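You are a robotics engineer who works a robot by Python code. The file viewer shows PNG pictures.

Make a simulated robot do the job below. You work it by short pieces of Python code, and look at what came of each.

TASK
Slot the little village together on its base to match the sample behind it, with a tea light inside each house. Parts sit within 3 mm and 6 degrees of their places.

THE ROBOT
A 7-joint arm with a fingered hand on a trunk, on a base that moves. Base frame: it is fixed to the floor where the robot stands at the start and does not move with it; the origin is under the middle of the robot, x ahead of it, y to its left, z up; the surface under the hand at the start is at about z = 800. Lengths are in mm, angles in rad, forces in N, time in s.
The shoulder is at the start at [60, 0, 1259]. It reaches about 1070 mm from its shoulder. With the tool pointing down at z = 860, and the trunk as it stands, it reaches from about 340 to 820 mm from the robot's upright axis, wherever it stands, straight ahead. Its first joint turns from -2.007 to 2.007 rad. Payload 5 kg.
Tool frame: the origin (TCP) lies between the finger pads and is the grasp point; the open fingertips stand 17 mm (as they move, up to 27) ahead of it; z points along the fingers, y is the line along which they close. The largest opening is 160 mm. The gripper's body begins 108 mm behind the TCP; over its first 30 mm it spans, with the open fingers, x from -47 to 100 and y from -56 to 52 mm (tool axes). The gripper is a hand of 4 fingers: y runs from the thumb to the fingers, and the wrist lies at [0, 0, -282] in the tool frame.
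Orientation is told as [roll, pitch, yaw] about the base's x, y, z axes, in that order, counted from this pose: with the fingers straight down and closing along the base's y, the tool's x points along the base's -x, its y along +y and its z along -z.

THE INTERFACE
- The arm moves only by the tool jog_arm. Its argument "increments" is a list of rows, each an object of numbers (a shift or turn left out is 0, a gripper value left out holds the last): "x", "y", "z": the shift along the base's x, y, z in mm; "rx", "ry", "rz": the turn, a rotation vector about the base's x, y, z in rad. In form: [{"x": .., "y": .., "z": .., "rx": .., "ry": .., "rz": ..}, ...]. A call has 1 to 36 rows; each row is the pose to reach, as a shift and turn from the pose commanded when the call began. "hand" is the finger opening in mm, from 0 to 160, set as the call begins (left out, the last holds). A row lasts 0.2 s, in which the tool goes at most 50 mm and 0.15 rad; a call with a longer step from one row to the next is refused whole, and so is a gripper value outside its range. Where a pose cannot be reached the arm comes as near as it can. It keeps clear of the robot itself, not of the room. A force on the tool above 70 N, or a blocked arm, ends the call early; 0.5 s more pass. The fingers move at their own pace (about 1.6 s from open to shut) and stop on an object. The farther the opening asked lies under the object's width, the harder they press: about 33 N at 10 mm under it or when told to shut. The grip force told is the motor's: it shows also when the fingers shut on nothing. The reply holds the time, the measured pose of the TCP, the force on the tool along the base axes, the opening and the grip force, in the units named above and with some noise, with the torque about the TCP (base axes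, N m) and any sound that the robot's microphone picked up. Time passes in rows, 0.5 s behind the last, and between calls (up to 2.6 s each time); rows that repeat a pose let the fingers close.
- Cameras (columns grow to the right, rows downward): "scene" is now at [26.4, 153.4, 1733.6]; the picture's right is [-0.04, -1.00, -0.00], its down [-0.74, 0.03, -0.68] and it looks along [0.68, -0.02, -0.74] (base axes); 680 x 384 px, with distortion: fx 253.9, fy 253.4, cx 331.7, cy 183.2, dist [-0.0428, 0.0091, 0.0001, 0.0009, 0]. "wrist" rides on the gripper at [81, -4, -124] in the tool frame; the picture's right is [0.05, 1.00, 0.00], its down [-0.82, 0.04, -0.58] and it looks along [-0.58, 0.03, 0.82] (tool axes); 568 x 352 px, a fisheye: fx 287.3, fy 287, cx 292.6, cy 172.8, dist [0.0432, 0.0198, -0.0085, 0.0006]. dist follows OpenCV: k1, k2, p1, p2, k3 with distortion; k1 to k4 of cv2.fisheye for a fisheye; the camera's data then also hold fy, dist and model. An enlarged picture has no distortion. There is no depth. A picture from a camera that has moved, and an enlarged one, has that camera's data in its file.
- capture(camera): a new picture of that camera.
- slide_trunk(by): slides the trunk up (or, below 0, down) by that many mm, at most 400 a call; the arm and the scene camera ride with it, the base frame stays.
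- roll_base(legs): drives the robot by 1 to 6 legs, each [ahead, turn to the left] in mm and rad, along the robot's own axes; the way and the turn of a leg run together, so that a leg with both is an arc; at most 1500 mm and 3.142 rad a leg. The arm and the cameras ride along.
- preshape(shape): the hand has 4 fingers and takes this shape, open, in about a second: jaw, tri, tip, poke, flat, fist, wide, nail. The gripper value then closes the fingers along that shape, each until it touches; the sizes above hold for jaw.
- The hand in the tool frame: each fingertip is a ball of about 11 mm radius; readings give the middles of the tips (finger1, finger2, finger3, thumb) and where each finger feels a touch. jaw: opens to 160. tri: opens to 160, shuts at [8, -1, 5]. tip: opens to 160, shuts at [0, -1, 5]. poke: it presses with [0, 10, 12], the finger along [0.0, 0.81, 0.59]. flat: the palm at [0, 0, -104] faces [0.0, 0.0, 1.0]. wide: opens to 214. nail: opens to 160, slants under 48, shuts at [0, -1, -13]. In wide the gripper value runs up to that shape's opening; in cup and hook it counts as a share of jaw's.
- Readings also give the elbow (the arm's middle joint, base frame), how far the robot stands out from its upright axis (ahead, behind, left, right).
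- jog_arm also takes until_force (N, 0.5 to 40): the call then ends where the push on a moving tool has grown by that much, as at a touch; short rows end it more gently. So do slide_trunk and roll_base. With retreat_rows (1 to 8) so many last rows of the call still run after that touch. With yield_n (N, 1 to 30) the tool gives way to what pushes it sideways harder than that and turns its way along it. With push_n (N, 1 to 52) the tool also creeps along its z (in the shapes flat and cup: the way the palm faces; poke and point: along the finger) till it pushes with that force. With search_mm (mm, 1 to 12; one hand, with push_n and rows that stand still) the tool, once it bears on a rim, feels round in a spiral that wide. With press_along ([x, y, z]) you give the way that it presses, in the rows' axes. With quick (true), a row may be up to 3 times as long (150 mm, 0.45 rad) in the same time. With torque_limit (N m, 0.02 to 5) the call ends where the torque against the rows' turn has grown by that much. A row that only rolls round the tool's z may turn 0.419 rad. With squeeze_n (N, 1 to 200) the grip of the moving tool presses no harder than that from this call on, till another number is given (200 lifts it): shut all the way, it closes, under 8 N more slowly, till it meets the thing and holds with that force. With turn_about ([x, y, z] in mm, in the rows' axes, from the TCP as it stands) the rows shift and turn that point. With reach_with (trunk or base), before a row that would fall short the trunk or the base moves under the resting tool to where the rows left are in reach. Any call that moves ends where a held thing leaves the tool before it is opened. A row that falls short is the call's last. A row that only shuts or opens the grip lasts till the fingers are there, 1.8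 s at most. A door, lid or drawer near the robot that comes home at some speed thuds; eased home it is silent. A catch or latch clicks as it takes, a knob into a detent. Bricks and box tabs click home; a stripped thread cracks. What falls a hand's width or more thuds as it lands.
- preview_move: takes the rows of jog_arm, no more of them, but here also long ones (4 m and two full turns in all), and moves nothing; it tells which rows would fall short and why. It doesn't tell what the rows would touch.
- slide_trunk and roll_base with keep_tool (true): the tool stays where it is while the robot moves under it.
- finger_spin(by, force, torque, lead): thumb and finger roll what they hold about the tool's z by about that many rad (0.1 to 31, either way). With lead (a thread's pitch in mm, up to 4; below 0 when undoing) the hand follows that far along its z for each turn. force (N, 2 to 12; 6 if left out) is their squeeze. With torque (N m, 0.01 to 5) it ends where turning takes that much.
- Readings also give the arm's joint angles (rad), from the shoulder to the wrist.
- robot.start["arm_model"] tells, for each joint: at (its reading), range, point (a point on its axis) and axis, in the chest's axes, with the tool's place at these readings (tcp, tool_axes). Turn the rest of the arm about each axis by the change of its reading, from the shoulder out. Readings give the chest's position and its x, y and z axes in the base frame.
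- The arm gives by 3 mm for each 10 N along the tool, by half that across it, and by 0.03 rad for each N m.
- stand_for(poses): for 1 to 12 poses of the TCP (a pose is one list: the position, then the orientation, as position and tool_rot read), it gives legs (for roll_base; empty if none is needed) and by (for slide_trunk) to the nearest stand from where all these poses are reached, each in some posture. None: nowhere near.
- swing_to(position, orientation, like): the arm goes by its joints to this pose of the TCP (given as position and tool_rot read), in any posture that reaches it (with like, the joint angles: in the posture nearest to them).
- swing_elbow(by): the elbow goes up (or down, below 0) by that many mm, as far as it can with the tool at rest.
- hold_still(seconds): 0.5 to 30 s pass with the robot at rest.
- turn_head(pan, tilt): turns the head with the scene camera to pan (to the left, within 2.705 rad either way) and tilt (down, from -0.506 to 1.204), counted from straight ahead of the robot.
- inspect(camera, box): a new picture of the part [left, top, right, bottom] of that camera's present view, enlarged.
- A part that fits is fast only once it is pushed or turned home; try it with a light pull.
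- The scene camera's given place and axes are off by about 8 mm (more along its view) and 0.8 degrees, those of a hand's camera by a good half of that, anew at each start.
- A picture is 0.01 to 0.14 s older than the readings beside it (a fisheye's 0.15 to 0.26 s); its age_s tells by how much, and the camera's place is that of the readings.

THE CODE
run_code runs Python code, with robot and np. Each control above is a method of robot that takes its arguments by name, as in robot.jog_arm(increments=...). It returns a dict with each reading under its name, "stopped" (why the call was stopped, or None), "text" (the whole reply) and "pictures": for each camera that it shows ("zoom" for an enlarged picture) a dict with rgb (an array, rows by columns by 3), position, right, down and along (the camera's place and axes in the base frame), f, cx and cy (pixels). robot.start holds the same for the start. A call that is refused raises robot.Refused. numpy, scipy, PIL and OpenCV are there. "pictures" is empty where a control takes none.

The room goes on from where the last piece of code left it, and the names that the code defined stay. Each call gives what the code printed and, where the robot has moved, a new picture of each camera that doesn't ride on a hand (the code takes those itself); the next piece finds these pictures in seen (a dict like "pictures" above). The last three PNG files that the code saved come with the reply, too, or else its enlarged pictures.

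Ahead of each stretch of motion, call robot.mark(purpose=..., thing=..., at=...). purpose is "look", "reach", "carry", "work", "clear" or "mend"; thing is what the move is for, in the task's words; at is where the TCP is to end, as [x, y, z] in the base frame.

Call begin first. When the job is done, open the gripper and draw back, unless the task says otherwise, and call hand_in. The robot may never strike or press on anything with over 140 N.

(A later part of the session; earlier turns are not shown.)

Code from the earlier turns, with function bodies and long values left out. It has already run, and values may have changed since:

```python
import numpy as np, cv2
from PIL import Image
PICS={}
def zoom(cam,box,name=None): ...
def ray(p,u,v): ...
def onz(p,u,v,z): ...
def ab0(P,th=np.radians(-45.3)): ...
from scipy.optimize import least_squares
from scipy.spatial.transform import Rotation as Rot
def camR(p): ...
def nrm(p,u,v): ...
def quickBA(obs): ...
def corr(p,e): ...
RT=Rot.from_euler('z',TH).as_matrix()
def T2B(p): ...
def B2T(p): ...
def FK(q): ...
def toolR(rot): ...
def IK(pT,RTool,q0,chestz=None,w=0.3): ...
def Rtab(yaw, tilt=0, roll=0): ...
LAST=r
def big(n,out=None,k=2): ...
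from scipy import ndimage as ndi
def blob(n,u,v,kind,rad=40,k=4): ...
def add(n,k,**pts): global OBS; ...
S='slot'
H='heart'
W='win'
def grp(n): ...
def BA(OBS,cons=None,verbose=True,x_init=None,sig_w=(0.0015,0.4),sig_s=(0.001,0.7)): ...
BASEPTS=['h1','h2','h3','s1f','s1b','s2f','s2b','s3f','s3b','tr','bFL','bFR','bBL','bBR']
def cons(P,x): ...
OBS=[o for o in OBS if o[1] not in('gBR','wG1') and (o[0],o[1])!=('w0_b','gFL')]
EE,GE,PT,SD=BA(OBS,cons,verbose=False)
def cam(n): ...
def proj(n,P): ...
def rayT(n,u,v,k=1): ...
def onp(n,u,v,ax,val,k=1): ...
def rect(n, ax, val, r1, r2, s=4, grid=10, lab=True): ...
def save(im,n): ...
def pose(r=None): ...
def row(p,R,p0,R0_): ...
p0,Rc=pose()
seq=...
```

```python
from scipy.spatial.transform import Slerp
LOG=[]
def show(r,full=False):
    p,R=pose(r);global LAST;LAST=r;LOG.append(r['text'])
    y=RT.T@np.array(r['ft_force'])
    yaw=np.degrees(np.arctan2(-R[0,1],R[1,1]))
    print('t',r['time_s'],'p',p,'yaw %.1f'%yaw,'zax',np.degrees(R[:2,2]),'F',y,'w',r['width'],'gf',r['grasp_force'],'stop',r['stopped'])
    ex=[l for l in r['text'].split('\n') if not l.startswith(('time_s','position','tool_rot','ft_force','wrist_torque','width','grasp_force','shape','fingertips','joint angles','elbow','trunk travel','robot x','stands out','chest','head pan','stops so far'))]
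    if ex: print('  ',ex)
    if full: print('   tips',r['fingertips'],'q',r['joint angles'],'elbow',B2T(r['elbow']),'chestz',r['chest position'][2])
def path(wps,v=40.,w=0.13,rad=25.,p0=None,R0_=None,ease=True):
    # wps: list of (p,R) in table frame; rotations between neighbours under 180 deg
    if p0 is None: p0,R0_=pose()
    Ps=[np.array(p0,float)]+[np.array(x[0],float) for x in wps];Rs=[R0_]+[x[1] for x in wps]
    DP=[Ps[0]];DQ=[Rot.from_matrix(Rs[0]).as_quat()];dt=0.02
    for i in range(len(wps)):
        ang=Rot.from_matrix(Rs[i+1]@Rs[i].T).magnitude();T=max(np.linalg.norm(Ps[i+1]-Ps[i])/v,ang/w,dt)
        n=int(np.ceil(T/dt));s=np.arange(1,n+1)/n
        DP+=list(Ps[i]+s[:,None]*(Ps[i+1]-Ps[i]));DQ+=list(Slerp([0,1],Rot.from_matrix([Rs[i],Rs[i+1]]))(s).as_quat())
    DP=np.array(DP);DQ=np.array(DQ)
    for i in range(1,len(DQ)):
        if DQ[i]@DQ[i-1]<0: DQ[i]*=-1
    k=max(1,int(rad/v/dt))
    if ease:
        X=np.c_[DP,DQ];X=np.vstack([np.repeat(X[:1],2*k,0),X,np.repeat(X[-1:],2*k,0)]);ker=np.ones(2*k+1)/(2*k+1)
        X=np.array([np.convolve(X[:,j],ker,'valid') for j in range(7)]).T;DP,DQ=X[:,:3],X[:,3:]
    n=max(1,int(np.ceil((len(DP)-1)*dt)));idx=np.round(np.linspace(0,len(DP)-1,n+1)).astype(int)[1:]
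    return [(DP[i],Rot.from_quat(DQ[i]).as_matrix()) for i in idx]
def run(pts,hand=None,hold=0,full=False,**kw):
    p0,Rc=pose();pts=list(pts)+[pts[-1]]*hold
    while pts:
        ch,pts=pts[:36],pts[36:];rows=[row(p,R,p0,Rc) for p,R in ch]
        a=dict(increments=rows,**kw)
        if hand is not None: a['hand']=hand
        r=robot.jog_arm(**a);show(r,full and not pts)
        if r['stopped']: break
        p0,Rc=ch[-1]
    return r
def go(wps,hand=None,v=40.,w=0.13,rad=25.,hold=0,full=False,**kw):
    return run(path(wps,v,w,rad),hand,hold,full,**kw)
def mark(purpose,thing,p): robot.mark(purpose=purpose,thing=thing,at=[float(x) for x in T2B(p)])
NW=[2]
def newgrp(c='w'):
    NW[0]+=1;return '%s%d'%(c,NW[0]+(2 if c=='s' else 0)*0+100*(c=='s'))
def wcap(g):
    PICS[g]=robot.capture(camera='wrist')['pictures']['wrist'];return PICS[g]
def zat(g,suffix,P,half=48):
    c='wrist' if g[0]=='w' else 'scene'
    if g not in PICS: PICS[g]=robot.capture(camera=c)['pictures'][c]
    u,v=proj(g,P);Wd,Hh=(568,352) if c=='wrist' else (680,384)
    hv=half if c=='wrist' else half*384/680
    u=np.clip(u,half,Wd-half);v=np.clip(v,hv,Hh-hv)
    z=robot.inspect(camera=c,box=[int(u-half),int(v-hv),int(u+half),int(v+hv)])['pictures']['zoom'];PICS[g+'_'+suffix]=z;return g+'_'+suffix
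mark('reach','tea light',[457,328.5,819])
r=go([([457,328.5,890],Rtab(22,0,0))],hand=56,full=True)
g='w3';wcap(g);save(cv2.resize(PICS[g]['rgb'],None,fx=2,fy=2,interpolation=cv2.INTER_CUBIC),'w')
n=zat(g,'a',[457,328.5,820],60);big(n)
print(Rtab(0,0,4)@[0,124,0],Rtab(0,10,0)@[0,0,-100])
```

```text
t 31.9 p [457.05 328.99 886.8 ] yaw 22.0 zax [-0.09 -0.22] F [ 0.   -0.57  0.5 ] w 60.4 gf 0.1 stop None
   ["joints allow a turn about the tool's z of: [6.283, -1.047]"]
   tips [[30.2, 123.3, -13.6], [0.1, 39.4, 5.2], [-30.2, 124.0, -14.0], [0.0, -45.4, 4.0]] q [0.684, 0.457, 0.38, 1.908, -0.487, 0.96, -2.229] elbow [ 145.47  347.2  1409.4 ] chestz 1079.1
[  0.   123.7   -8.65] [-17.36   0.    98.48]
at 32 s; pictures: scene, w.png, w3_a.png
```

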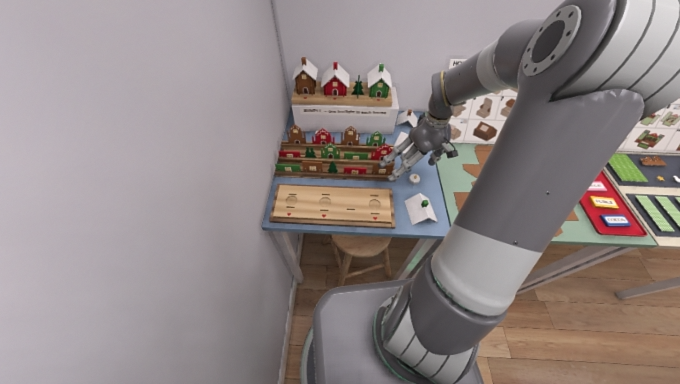

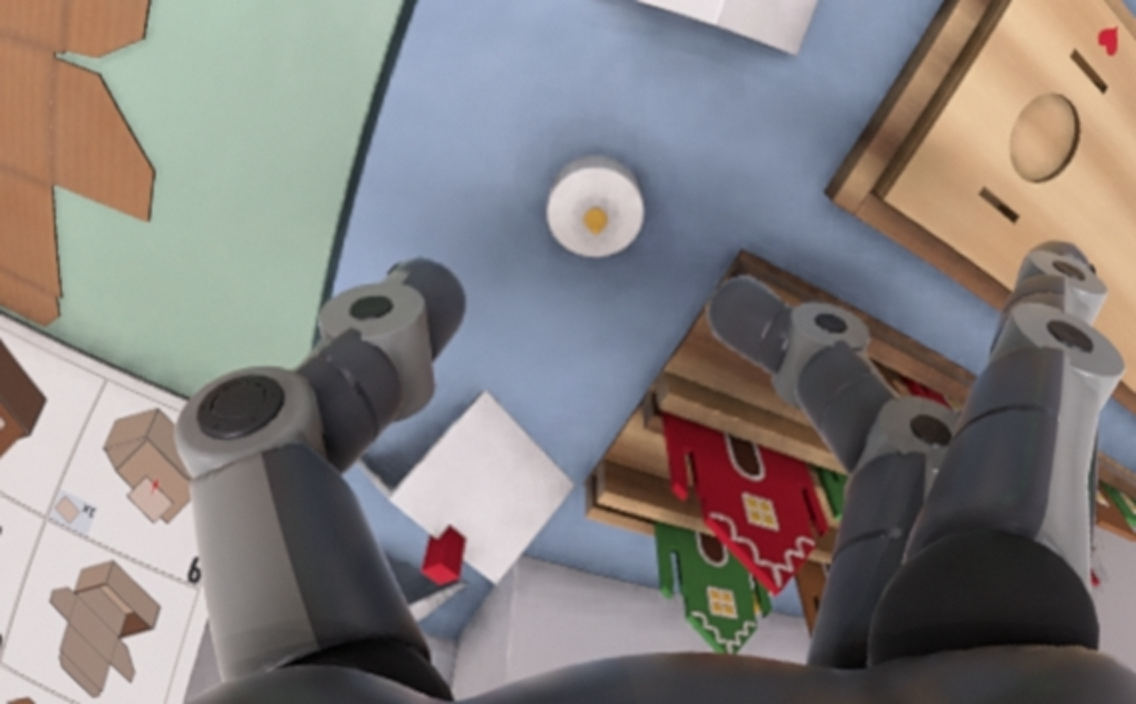

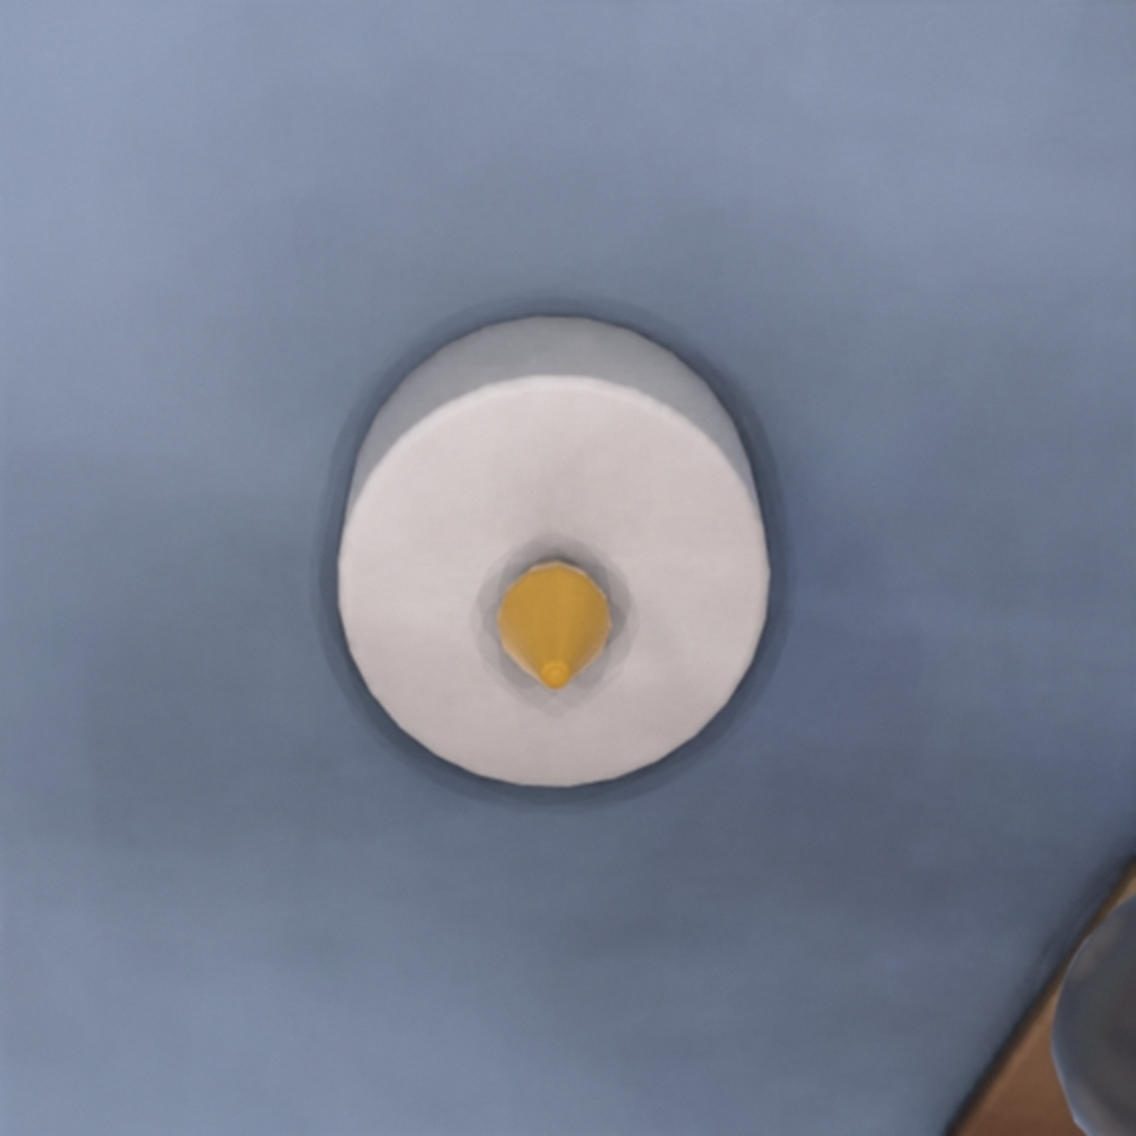

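```python
old=PICS['w3']['position'].copy()
rr=robot.capture(camera='wrist');print(rr['text']);print(rr['pictures']['wrist']['position']-old, PICS['w3_a']['position']-old)
g='w3';wcap(g);zat(g,'a',[457,328.5,820],48)
big(zat(g,'b',[340,470,823],75));big(zat(g,'c',[560,440,870],75));big(zat(g,'d',[630,330,850],65))
```

```text
taken
[0. 0. 0.] [0. 0. 0.]
at 32 s; pictures: w3_b.png, w3_c.png, w3_d.png
```

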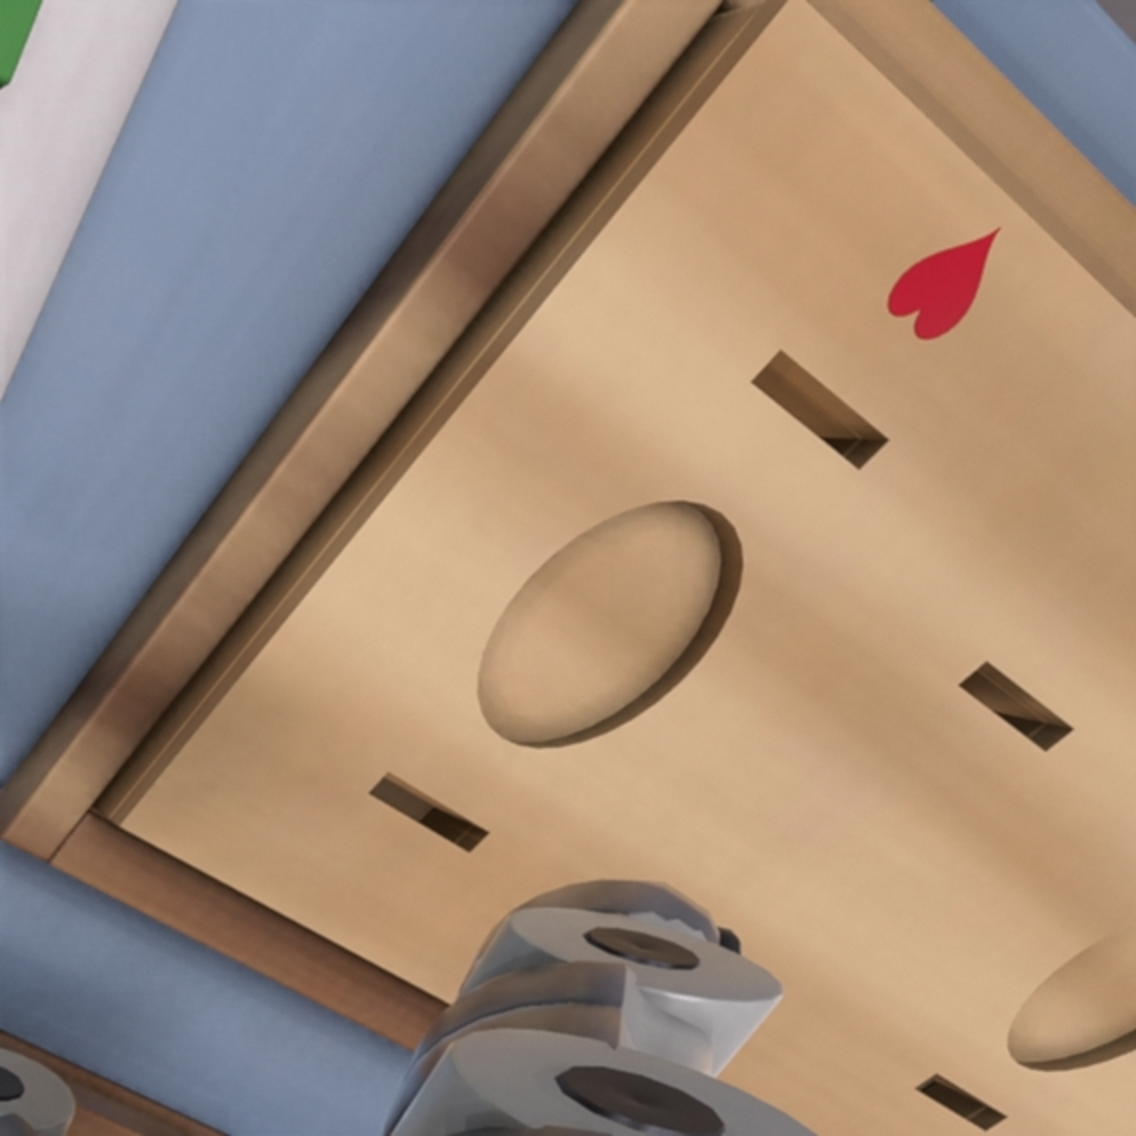

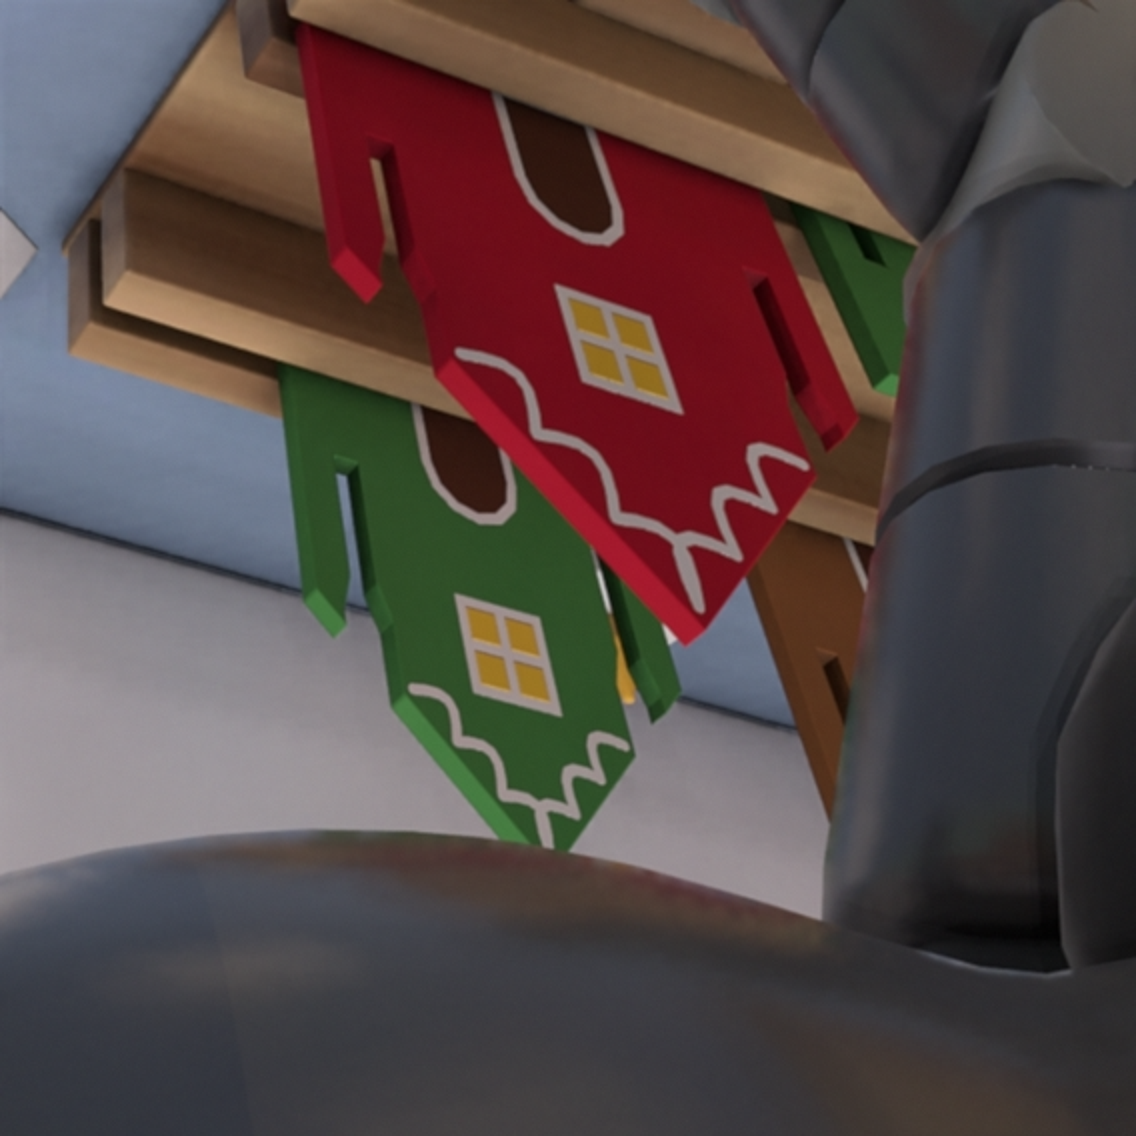

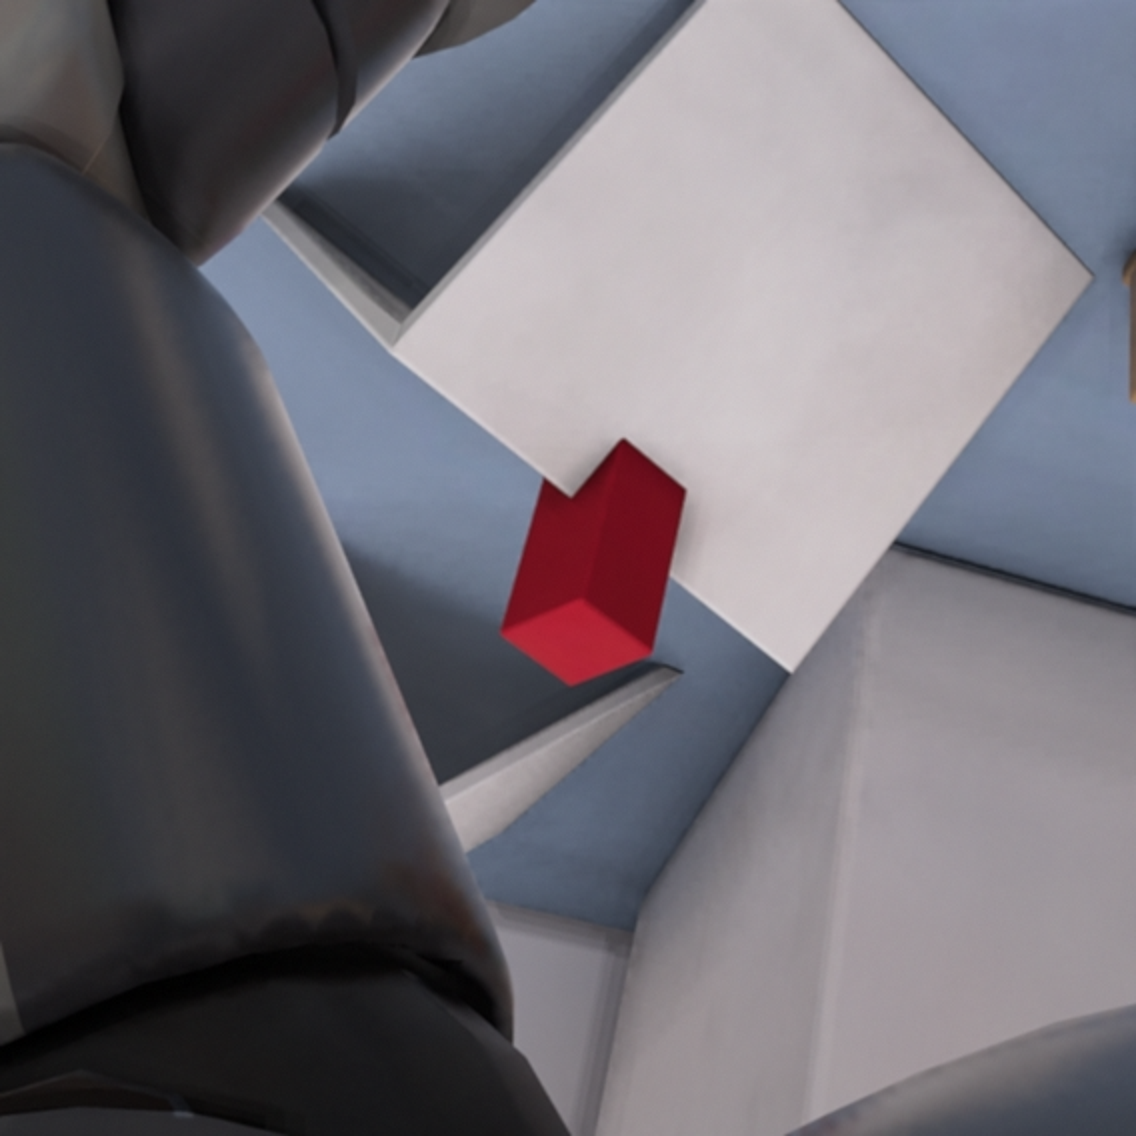

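```python
r=robot.hold_still(seconds=0.5);show(r,True)
g='w3';wcap(g);print(PICS[g]['position']-old)
zat(g,'a',[457,328.5,820],48);zat(g,'b',[340,470,823],75);zat(g,'c',[560,440,870],75);zat(g,'d',[630,330,850],65)
def patch(n,C,e1,e2,h1,h2,s=10):
    x=np.arange(-h1,h1+1e-6,1/s);y=np.arange(-h2,h2+1e-6,1/s);X,Y=np.meshgrid(x,y)
    P=np.asarray(C,float)+X[...,None]*np.asarray(e1,float)+Y[...,None]*np.asarray(e2,float)
    R,t,p=cam(n)
    if ((P.reshape(-1,3)-t)@R[:,2]).min()<5: return None,x,y
    uv=proj(n,P).astype(np.float32);Hh,Wd=p['rgb'].shape[:2]
    if uv.min()<0 or uv[...,0].max()>Wd-1 or uv[...,1].max()>Hh-1: return None,x,y
    return cv2.remap(p['rgb'],uv[...,0],uv[...,1],cv2.INTER_CUBIC).astype(np.float32),x,y
def peak(gd,x):
    i=int(np.argmax(gd));i=min(max(i,1),len(gd)-2);lo=hi=i
    while lo>0 and gd[lo]>gd[i]*.5: lo-=1
    while hi<len(gd)-1 and gd[hi]>gd[i]*.5: hi+=1
    w=np.maximum(gd[lo:hi+1]-gd[i]*.5,0);return float((w*x[lo:hi+1]).sum()/max(w.sum(),1e-9)),gd[i]
def slotfit(n,C):
    C=np.array(C,float)
    im,x,y=patch(n,C,[0,1,0],[1,0,0],18,7)
    if im is None: return None
    G=im.sum(2);box=ndi.uniform_filter(G,(45,267));sub=box[30:-30,140:-140];j,i=np.unravel_index(np.argmin(sub),sub.shape);cy,cx=y[j+30],x[i+140]
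    py=G[:,np.abs(x-cx)<10].mean(1);px=G[np.abs(y-cy)<1.4].mean(0);gy=np.gradient(py);gx=np.gradient(px)
    def e(gd,xx,c,w=1.1):
        m=np.abs(xx-c)<w;return peak(gd[m],xx[m])
    (y0,q0),(y1,q1),(x0,q2),(x1,q3)=e(-gy,y,cy-2.25),e(gy,y,cy+2.25),e(-gx,x,cx-13.35,1.5),e(gx,x,cx+13.35,1.5)
    if abs(y1-y0-4.55)>.45 or abs(x1-x0-26.6)>.8 or min(q0,q1,q2,q3)<4: return None
    return C+[(y0+y1)/2,(x0+x1)/2,0],(y1-y0,x1-x0)
def heartfit(n,C):
    im,x,y=patch(n,C,[0,1,0],[1,0,0],11,10)
    if im is None: return None
    q=im[...,1]/(im[...,0]+1);m=q<0.5;L,k=ndi.label(m)
    if k==0: return None
    l=np.argmax(np.bincount(L.ravel())[1:])+1;m=L==l;gch=im[...,1];fg=np.median(gch[ndi.binary_erosion(m,iterations=8)]) if ndi.binary_erosion(m,iterations=8).any() else 0
    ring=ndi.binary_dilation(m,iterations=20)&~ndi.binary_dilation(m,iterations=10);bg=np.median(gch[ring])
    m=(gch<(fg+bg)/2)&ndi.binary_dilation(m,iterations=10);A=m.sum()/100
    if not 100<A<122 or np.percentile(gch[ring],3)<bg*.8: return None
    jj,ii=np.nonzero(m);return np.array(C)+[y[jj].mean(),x[ii].mean(),0],A
def winfit(n,C,hw=8.,nrmv=0):
    e1=np.array([0,1.,0]) if nrmv==0 else np.array([1.,0,0])
    im,x,y=patch(n,C,e1,[0,0,1],hw+4,hw+4)
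    if im is None: return None
    B=im[...,2];yel=(im[...,0]-im[...,2]>45)&(im[...,1]>im[...,0]*.62)&(im[...,1]<im[...,0]*.95)
    L,k=ndi.label(ndi.binary_opening(yel,iterations=4));
    if k<4: return None
    ar=np.bincount(L.ravel())[1:];top=np.argsort(-ar)[:4]
    if ar[top].min()<.8*ar[top].max(): return None
    c=np.array(ndi.center_of_mass(yel,L,top+1));m=c.mean(0)
    if np.abs(np.abs(c-m).std(0)).max()>3: return None
    return np.array(C)+e1*(x[0]+m[1]/10)+np.array([0,0,y[0]+m[0]/10]),ar[top].mean()/100
SLOTS=['s1f','s1b','s2f','s2b','s3f','s3b','tr'];HEARTS=['h1','h2','h3'];WINS={k:8. for k in['gB1','gB2','gR1','gR2','gG1','gG2']};WINS.update(wB1=11.,wB2=11.)
def setobs(n,nm,P,s):
    global OBS
    u,v=proj(n,P);OBS=[o for o in OBS if (o[0],o[1])!=(n,nm)];OBS.append((n,nm,u,v,s))
def auto(n,pr=True):
    out=[]
    R,t,p=cam(n)
    for nm in SLOTS+HEARTS+list(WINS):
        if nm not in PT: continue
        if nm in WINS and t[0]>PT[nm][0]-25: continue
        f=slotfit(n,PT[nm]) if nm in SLOTS else heartfit(n,PT[nm]) if nm in HEARTS else winfit(n,PT[nm],WINS[nm])
        if f is None: continue
        setobs(n,nm,f[0],0.3 if n[0]=='s' else 0.5);out.append((nm,(f[0]-PT[nm]).round(1).tolist(),np.round(f[1],1).tolist()))
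    if pr: print(n,out)
for n in ['s0_c','s1_a','s1_b','s3_a','s4_a','s4_a2','w1_a','w2_a','w3_b','w3_c','s3_b','s4_b','s4_b2','s0_d','s0_e']: auto(n)
big('w3_a');big('w3_d')
```

```text
t 32.4 p [457.19 328.71 886.7 ] yaw 22.0 zax [ 0.01 -0.18] F [-1.49  0.2  -0.2 ] w 57.4 gf 0.1 stop None
   ['mean force: [-0.12, 0.09, -0.24]']
   tips [[29.8, 122.9, -13.0], [0.1, 38.6, 5.3], [-30.2, 122.3, -13.4], [-0.6, -42.0, 4.2]] q [0.686, 0.456, 0.38, 1.908, -0.485, 0.958, -2.231] elbow [ 142.49  347.74 1408.9 ] chestz 1079.1
[-0.4 -0.3 -0.3]
s0_c [('s2f', [0.1, 0.0, 0.0], [4.1, 26.4]), ('s3f', [-0.1, 0.1, 0.0], [4.1, 26.6])]
s1_a [('s1b', [-0.0, 0.1, 0.0], [4.2, 26.2]), ('s3b', [-0.0, -0.0, 0.0], [4.1, 26.4])]
s1_b [('s1f', [0.4, -0.0, 0.0], [4.2, 26.5]), ('s1b', [0.3, 0.0, 0.0], [4.2, 26.5]), ('s2f', [0.4, -0.1, 0.0], [4.2, 26.5])]
s3_a [('s1f', [0.0, 0.0, 0.0], [4.2, 26.6]), ('s1b', [0.0, 0.1, 0.0], [4.2, 26.6]), ('s2f', [0.1, -0.1, 0.0], [4.2, 26.5]), ('s2b', [0.0, -0.0, 0.0], [4.1, 26.7]), ('s3f', [-0.0, 0.1, 0.0], [4.2, 26.7]), ('s3b', [0.0, 0.1, 0.0], [4.2, 26.7]), ('tr', [0.0, 0.1, 0.0], [4.2, 26.5])]
s4_a [('s1f', [0.1, 0.0, 0.0], [4.3, 26.7]), ('s1b', [0.0, 0.0, 0.0], [4.2, 26.6]), ('s2f', [0.0, -0.0, 0.0], [4.3, 26.5]), ('s2b', [0.0, -0.0, 0.0], [4.3, 26.4]), ('tr', [-0.1, 0.1, 0.0], [4.2, 26.6])]
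s4_a2 [('s3f', [0.1, -0.0, 0.0], [4.2, 26.7]), ('s3b', [0.0, -0.1, 0.0], [4.2, 26.6]), ('tr', [0.1, -0.1, 0.0], [4.2, 26.7])]
w1_a []
w2_a [('s3f', [0.2, -0.1, 0.0], [4.1, 26.3])]
w3_b [('s3f', [0.8, -2.6, 0.0], [4.3, 26.5]), ('s3b', [0.4, -2.7, 0.0], [4.2, 26.4])]
w3_c [('gR2', [0.0, -2.3, -0.7], 30.9), ('gG1', [0.0, -2.5, -0.6], 31.5)]
s3_b []
s4_b []
s4_b2 []
s0_d [('s1b', [0.0, -0.0, 0.0], [4.2, 26.6])]
s0_e [('s2b', [0.1, -0.0, 0.0], [4.1, 26.5]), ('tr', [0.2, 0.1, 0.0], [4.1, 26.6])]
at 32 s; pictures: scene, w3_a.png, w3_d.png
```

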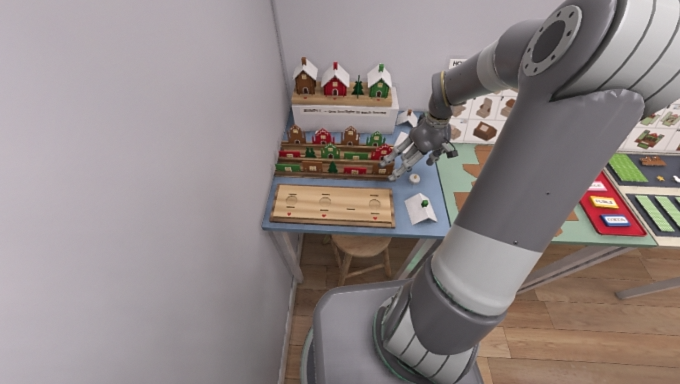

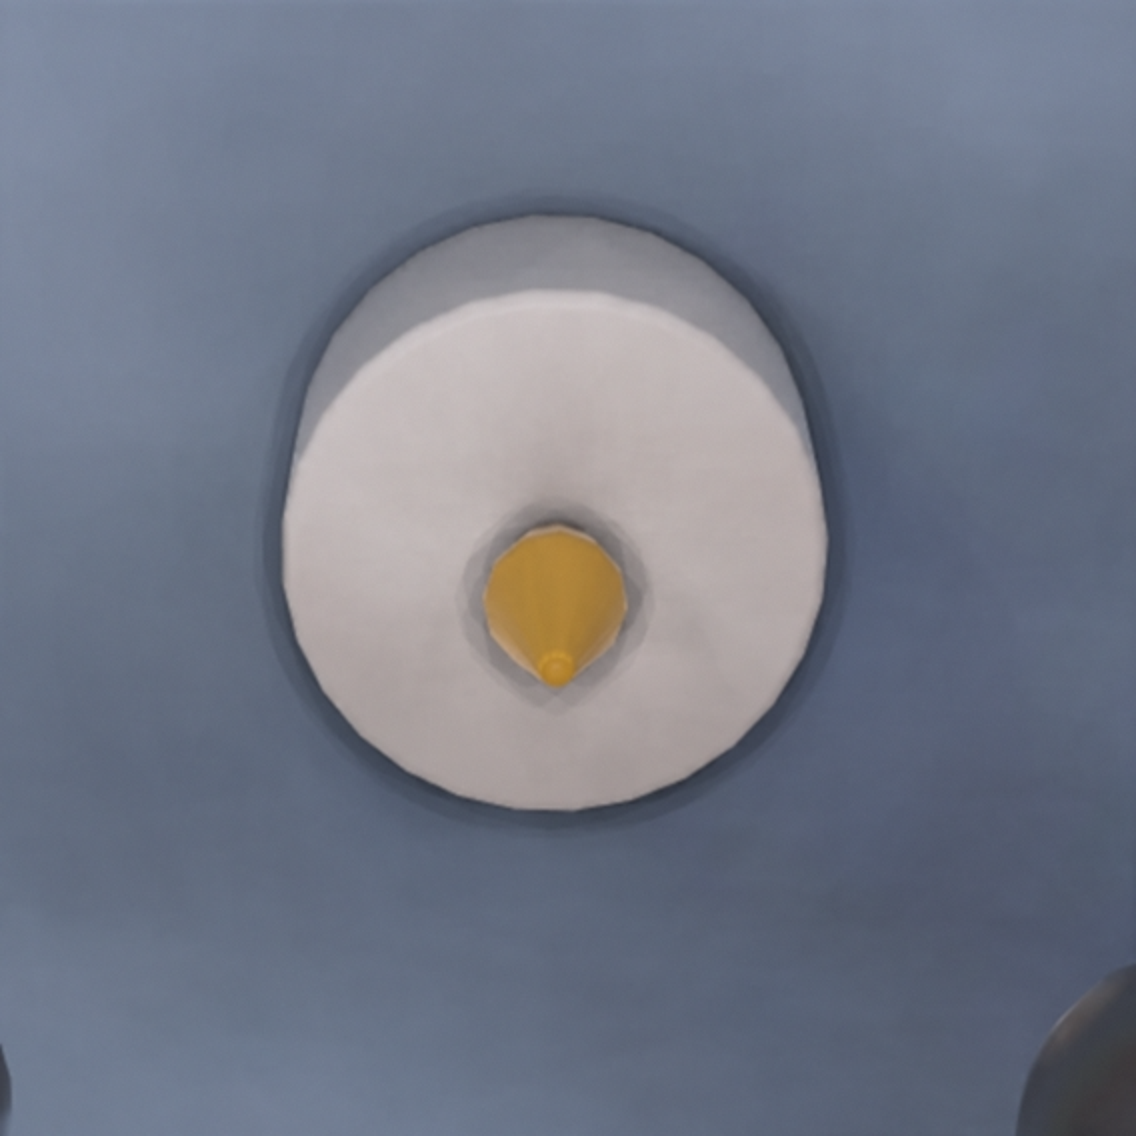

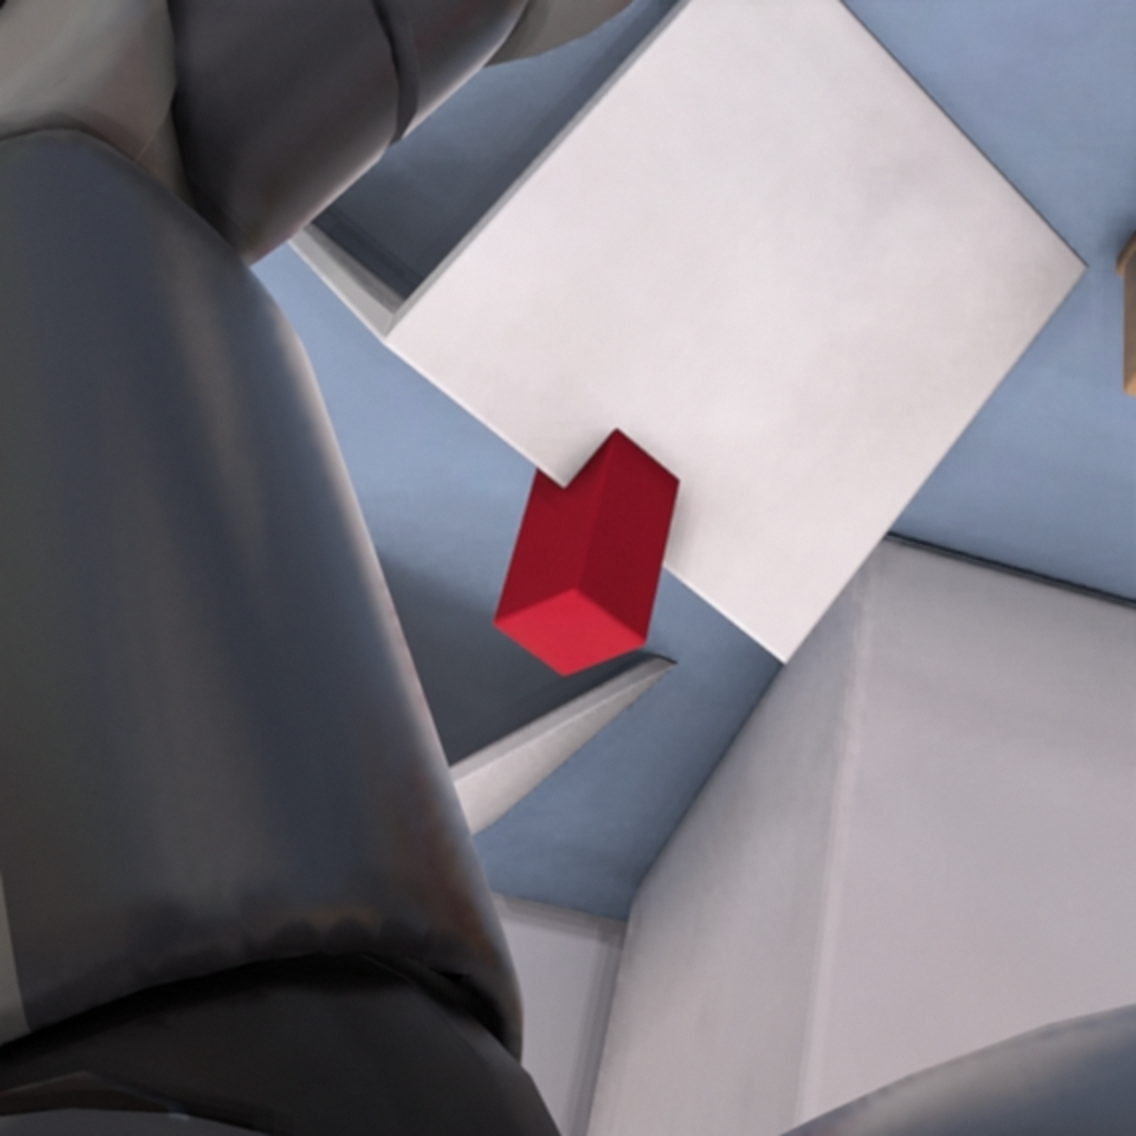

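```python
def heartfit(n,C):
    im,x,y=patch(n,C,[0,1,0],[1,0,0],12,9.5)
    if im is None: return None
    q=im[...,1]/(im[...,0]+1);m=q<0.5;L,k=ndi.label(m)
    if k==0: return None
    l=np.argmax(np.bincount(L.ravel())[1:])+1;m=L==l;gch=im[...,1];er=ndi.binary_erosion(m,iterations=8)
    if not er.any(): return None
    fg=np.median(gch[er]);ring=ndi.binary_dilation(m,iterations=20)&~ndi.binary_dilation(m,iterations=10);bg=np.median(gch[ring])
    m=(gch<(fg+bg)/2)&ndi.binary_dilation(m,iterations=10);A=m.sum()/100
    if not 88<A<122 or np.percentile(gch[ring],3)<bg*.75 or m[0].any() or m[-1].any() or m[:,0].any() or m[:,-1].any(): return None
    jj,ii=np.nonzero(m);return np.array(C)+[y[jj].mean(),x[ii].mean(),0],A
for n in ['s0_c','s1_a','s1_b','s3_a','s4_a','s4_a2','w1_a','w2_a','w3_b']: auto(n,n in('s4_a','w3_b'))
add('w3_d',2,rc1=(577,589),rc2=(646,641),rc3=(566,677),rc4=(494,622),rR1=(386,337),rR2=(786,663),r3=(1087,266),b2=(678,662))
add('w3_a',2,fl3=(556,668))
EE,GE,PT,SD=BA(OBS,cons)
for n in ['w3_b','w3_c']: auto(n)
EE,GE,PT,SD=BA(OBS,cons)
for n in ['fl1','fl2','fl3','s1f','s3f','gB1','gR2','r3','tFL']: print(n,PT[n],SD[n])
def circfit(n,C,r0,e1=(1,0,0),e2=(0,1,0),rng=(0,360),w=2.5,sign=-1,ch=None):
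    C=np.array(C,float);e1=np.array(e1,float);e2=np.array(e2,float);img=cam(n)[2]['rgb'].astype(np.float32)
    img=img.sum(2) if ch is None else img[...,ch]
    for it in range(3):
        th=np.radians(np.arange(rng[0],rng[1],4.));rr=np.arange(r0-w,r0+w,.05)
        P=C+rr[None,:,None]*(np.cos(th)[:,None,None]*e1+np.sin(th)[:,None,None]*e2);uv=proj(n,P).astype(np.float32)
        G=ndi.gaussian_filter1d(cv2.remap(img,uv[...,0],uv[...,1],cv2.INTER_CUBIC),2,axis=1);gd=np.gradient(G,axis=1);gd=np.abs(gd) if sign==0 else sign*gd
        e=np.array([peak(q,rr)[0] for q in gd])
        s=least_squares(lambda x:x[0]*np.cos(th)+x[1]*np.sin(th)+x[2]-e,[0,0,r0],loss='cauchy',f_scale=.15)
        C=C+s.x[0]*e1+s.x[1]*e2;r0=s.x[2];w=max(1.2,w*.6)
    return C,r0,np.median(np.abs(s.fun))
zt=PT['r3'][2]-2
for dz in (13,15,17,19):
    print(dz,zt+dz,[circfit(n,[PT['fl3'][0],PT['fl3'][1],zt+dz],18,w=4) for n in ('w3_a','s4_b2')])
```

```text
s4_a [('s1f', [0.1, 0.0, 0.0], [4.3, 26.7]), ('s1b', [0.0, 0.0, 0.0], [4.2, 26.6]), ('s2f', [0.0, -0.0, 0.0], [4.3, 26.5]), ('s2b', [0.0, -0.0, 0.0], [4.3, 26.4]), ('tr', [-0.1, 0.1, 0.0], [4.2, 26.6]), ('h1', [0.0, -0.0, 0.0], 98.3), ('h2', [-0.0, 0.0, 0.0], 97.6)]
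w3_b [('s3f', [0.8, -2.6, 0.0], [4.3, 26.5]), ('s3b', [0.4, -2.7, 0.0], [4.2, 26.4]), ('h3', [0.8, -2.5, 0.0], 98.0)]
scene [ 0.2  -0.51  0.52] [ 0.2  -1.92 24.18] sd [0.09 0.12 0.18] [1.29 3.04 4.15]
wrist [ 0.03 -0.45  0.08] [-4.18  3.11 -2.34] sd [0.11 0.12 0.19] [2.02 2.54 4.54]
stand [ 1.85 -0.25] 0.018826620494072265 rms 0.6964648701730567
out [('s0_c', 'tFL', 2.8), ('s0_f', 'r1', 2.7), ('s0_f', 'b2', 3.2), ('w0_a', 'rR1', 3.0)]
w3_b [('s3f', [0.1, -0.1, 0.0], [4.3, 26.6]), ('s3b', [0.0, -0.1, 0.0], [4.2, 26.5]), ('tr', [0.2, -0.1, 0.0], [4.3, 26.5]), ('h3', [0.1, 0.0, 0.0], 98.9)]
w3_c [('gR2', [0.0, -0.0, 0.0], 31.1), ('gG1', [0.0, -0.1, 0.1], 31.6)]
scene [ 0.2  -0.51  0.52] [ 0.18 -1.98 24.04] sd [0.09 0.12 0.18] [1.29 3.03 4.14]
wrist [ 0.03 -0.44  0.08] [-4.27  3.16 -2.35] sd [0.11 0.12 0.18] [2.02 2.54 4.54]
stand [ 1.86 -0.28] 0.01850106527915102 rms 0.6955605757724793
out [('s0_c', 'tFL', 2.8), ('s0_f', 'r1', 2.7), ('s0_f', 'b2', 3.2), ('w0_a', 'rR1', 3.0)]
fl1 [666.98 678.21 835.1 ] [3.14 2.8  5.38]
fl2 [648.3  534.73 834.82] [2.68 2.72 5.07]
fl3 [456.84 326.71 834.74] [2.21 2.09 5.03]
s1f [316.69 742.4  820.48] [1.98 1.74 5.02]
s3f [306.89 472.66 820.48] [1.76 1.59 5.01]
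gB1 [594.74 756.35 889.29] [2.7  2.54 5.03]
gR2 [528.68 437.83 865.56] [2.28 2.24 4.96]
r3 [611.5  387.14 801.33] [2.57 2.52 5.06]
tFL [252.2  826.91 798.77] [2.51 2.21 6.03]
13 812.3299542984142 [(array([458.75, 327.65, 812.33]), np.float64(18.192823788246923), np.float64(0.03593417084260153)), (array([460.24, 325.81, 812.33]), np.float64(17.906150509602725), np.float64(0.043879322373324925))]
15 814.3299542984142 [(array([458.04, 327.29, 814.33]), np.float64(18.01410247382116), np.float64(0.034460548877211394)), (array([458.71, 326.51, 814.33]), np.float64(17.855557399923924), np.float64(0.04517796279061237))]
17 816.3299542984142 [(array([457.33, 326.94, 816.33]), np.float64(17.835134297112372), np.float64(0.03452331781364926)), (array([457.17, 327.22, 816.33]), np.float64(17.805790903694486), np.float64(0.04493592805900093))]
19 818.3299542984142 [(array([456.61, 326.58, 818.33]), np.float64(17.656209642502763), np.float64(0.03455356540615995)), (array([455.63, 327.93, 818.33]), np.float64(17.755535211539893), np.float64(0.04257592060863402))]
at 32 s; pictures: none, as the robot has not moved
```

```python
POS={}
def reg(g): POS[g]=(pose()[0].copy(),pose()[1].copy(),np.array(LAST['fingertips']))
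reg('w3')
def tool2T(g,x): p,R,_=POS[g];return p+np.asarray(x,float)@R.T
def drawball(n,im,c,rad,k=2,col=(0,255,0)):
    R,t,p=cam(n);dv=c-t;L=np.linalg.norm(dv);dv/=L;e1=np.cross(dv,[0.3,0.2,1]);e1/=np.linalg.norm(e1);e2=np.cross(dv,e1);al=np.arcsin(rad/L)
    th=np.linspace(0,2*np.pi,40)[:,None];uv=proj(n,t+100*(np.cos(al)*dv+np.sin(al)*(np.cos(th)*e1+np.sin(th)*e2)))
    for u in uv: cv2.circle(im,tuple(np.round((u+.5)*k-.5).astype(int).tolist()),1,col,-1)
def up(n,k=2): return cv2.resize(cam(n)[2]['rgb'],None,fx=k,fy=k,interpolation=cv2.INTER_CUBIC)
ims=[]
for i,s_ in ((3,'th'),(1,'f2'),(0,'f1')):
    c=tool2T('w3',POS['w3'][2][i]);n=zat('w3',s_,c,48);im=up(n,1);drawball(n,im,c,11,1);ims.append(im)
save(np.hstack(ims),'a')
NW[0]=3
g='s5';n=zat(g,'a',tool2T('w3',[0,30,-40]),57);im=up(n)
for i in range(4): drawball(n,im,tool2T('w3',POS['w3'][2][i]),11)
save(im,'b')
```

```text
at 32 s; pictures: a.png, b.png
```

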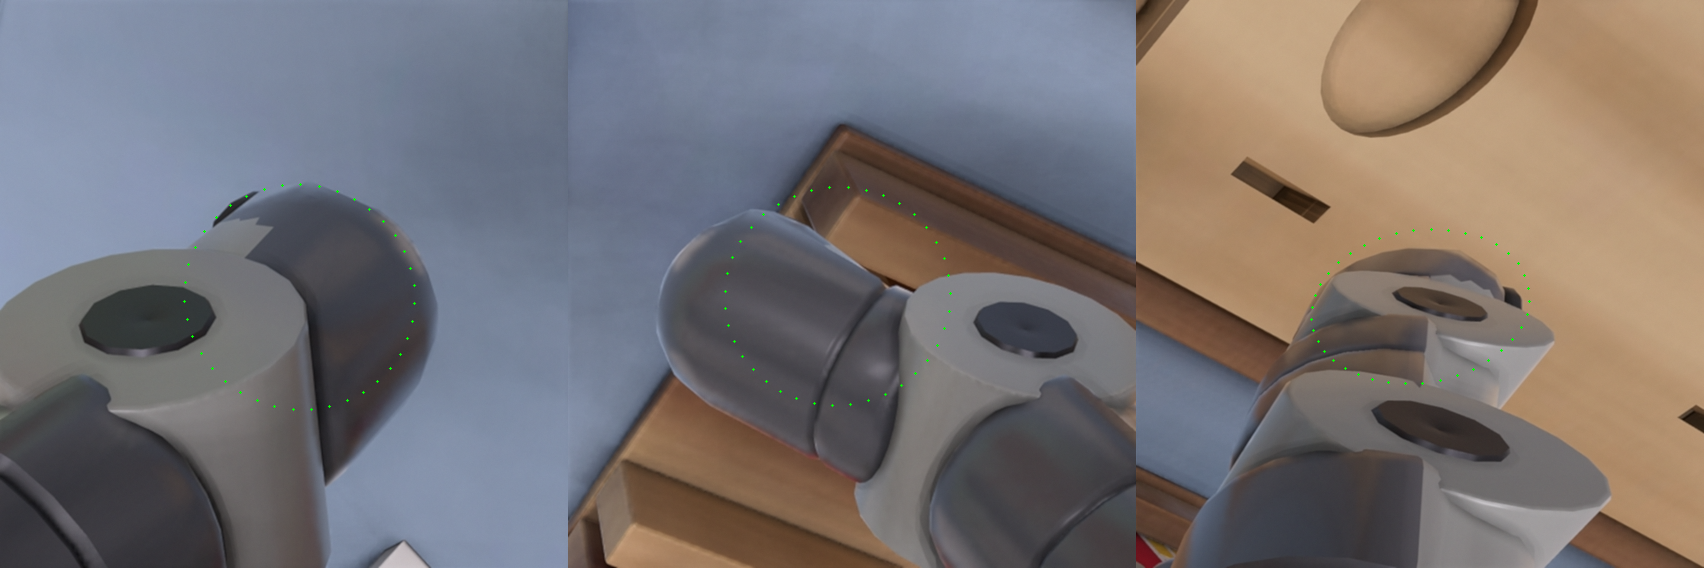

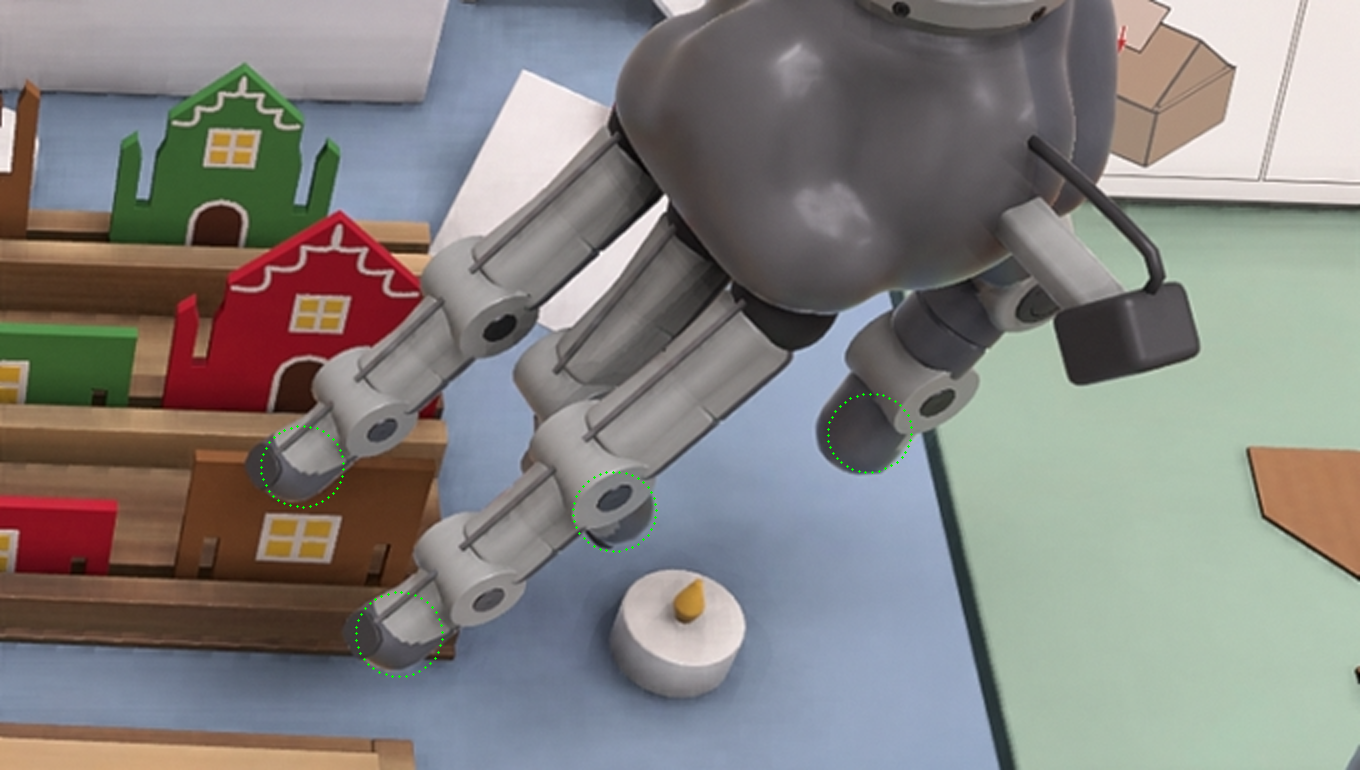

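```python
def toolpt(n,u,v,xv,k=1,ax=0):
    g=grp(n);p,R,_=POS[g];t,dd=rayT(n,u,v,k);t=R.T@(t-p);dd=R.T@dd;return t+dd*(xv-t[ax])/dd[ax]
print('thumb DIP',toolpt('w3_th',148,319,12),'f2 DIP',toolpt('w3_f2',1026-568,327,12),'f1 DIP',toolpt('w3_f1',1440-1136,303,42),'f1 PIP',toolpt('w3_f1',1440-1136,430,42))
print('thumb PIP',toolpt('w3',240,406,13,2),'f2 PIP',toolpt('w3',930,430,13,2))
TL3=np.array([457.3,327.0,816.4])
Rg=Rtab(22,0,-3.5)
pg=TL3*[1,1,0]-Rg@[0,-1.7,0]*[1,1,0]
mark('reach','tea light',pg+[0,0,817])
r=go([(pg+[0,0,850],Rg),(pg+[0,0,828],Rg)],v=25,rad=12,hold=1,full=True)
def look(c='w'):
    NW[0]+=1;g='%s%d'%(c,NW[0]+(100 if c=='s' else 0));cn='wrist' if c=='w' else 'scene'
    PICS[g]=robot.capture(camera=cn)['pictures'][cn];reg(g);return g
g=look();n=zat(g,'a',tool2T(g,[0,0,8]),100);im=up(n)
for i in (1,3): drawball(n,im,tool2T(g,POS[g][2][i]),11)
save(im,'a');print(g,circfit(n,TL3,17.8,w=3))
gs=look('s');n=zat(gs,'a',tool2T(g,[0,40,-20]),57);big(n,'b')
```

```text
thumb DIP [ 12.   -48.13 -21.02] f2 DIP [ 12.    47.01 -18.54] f1 DIP [ 42.    95.16 -39.87] f1 PIP [ 42.    71.43 -66.92]
thumb PIP [ 13.   -69.72 -57.96] f2 PIP [ 13.    60.68 -57.7 ]
t 33.8 p [459.05 326.6  837.2 ] yaw 22.1 zax [-0.32  2.16] F [ 0.64 -0.35 17.  ] w 56.5 gf 0.0 stop None
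   ['touch: [-, -, -, [-7.0, -43.8, 17.0]]', "joints allow a turn about the tool's z of: [6.283, -1.047]"]
   tips [[29.8, 122.9, -13.0], [0.5, 39.6, 5.6], [-30.2, 122.3, -13.4], [-0.5, -38.7, 3.1]] q [0.702, 0.562, 0.372, 1.908, -0.461, 0.853, -2.222] elbow [ 172.24  326.36 1388.  ] chestz 1077.8
w4 (array([457.  , 327.72, 816.4 ]), np.float64(17.604201094537437), np.float64(0.5268826036647862))
at 34 s; pictures: scene, a.png, b.png
```

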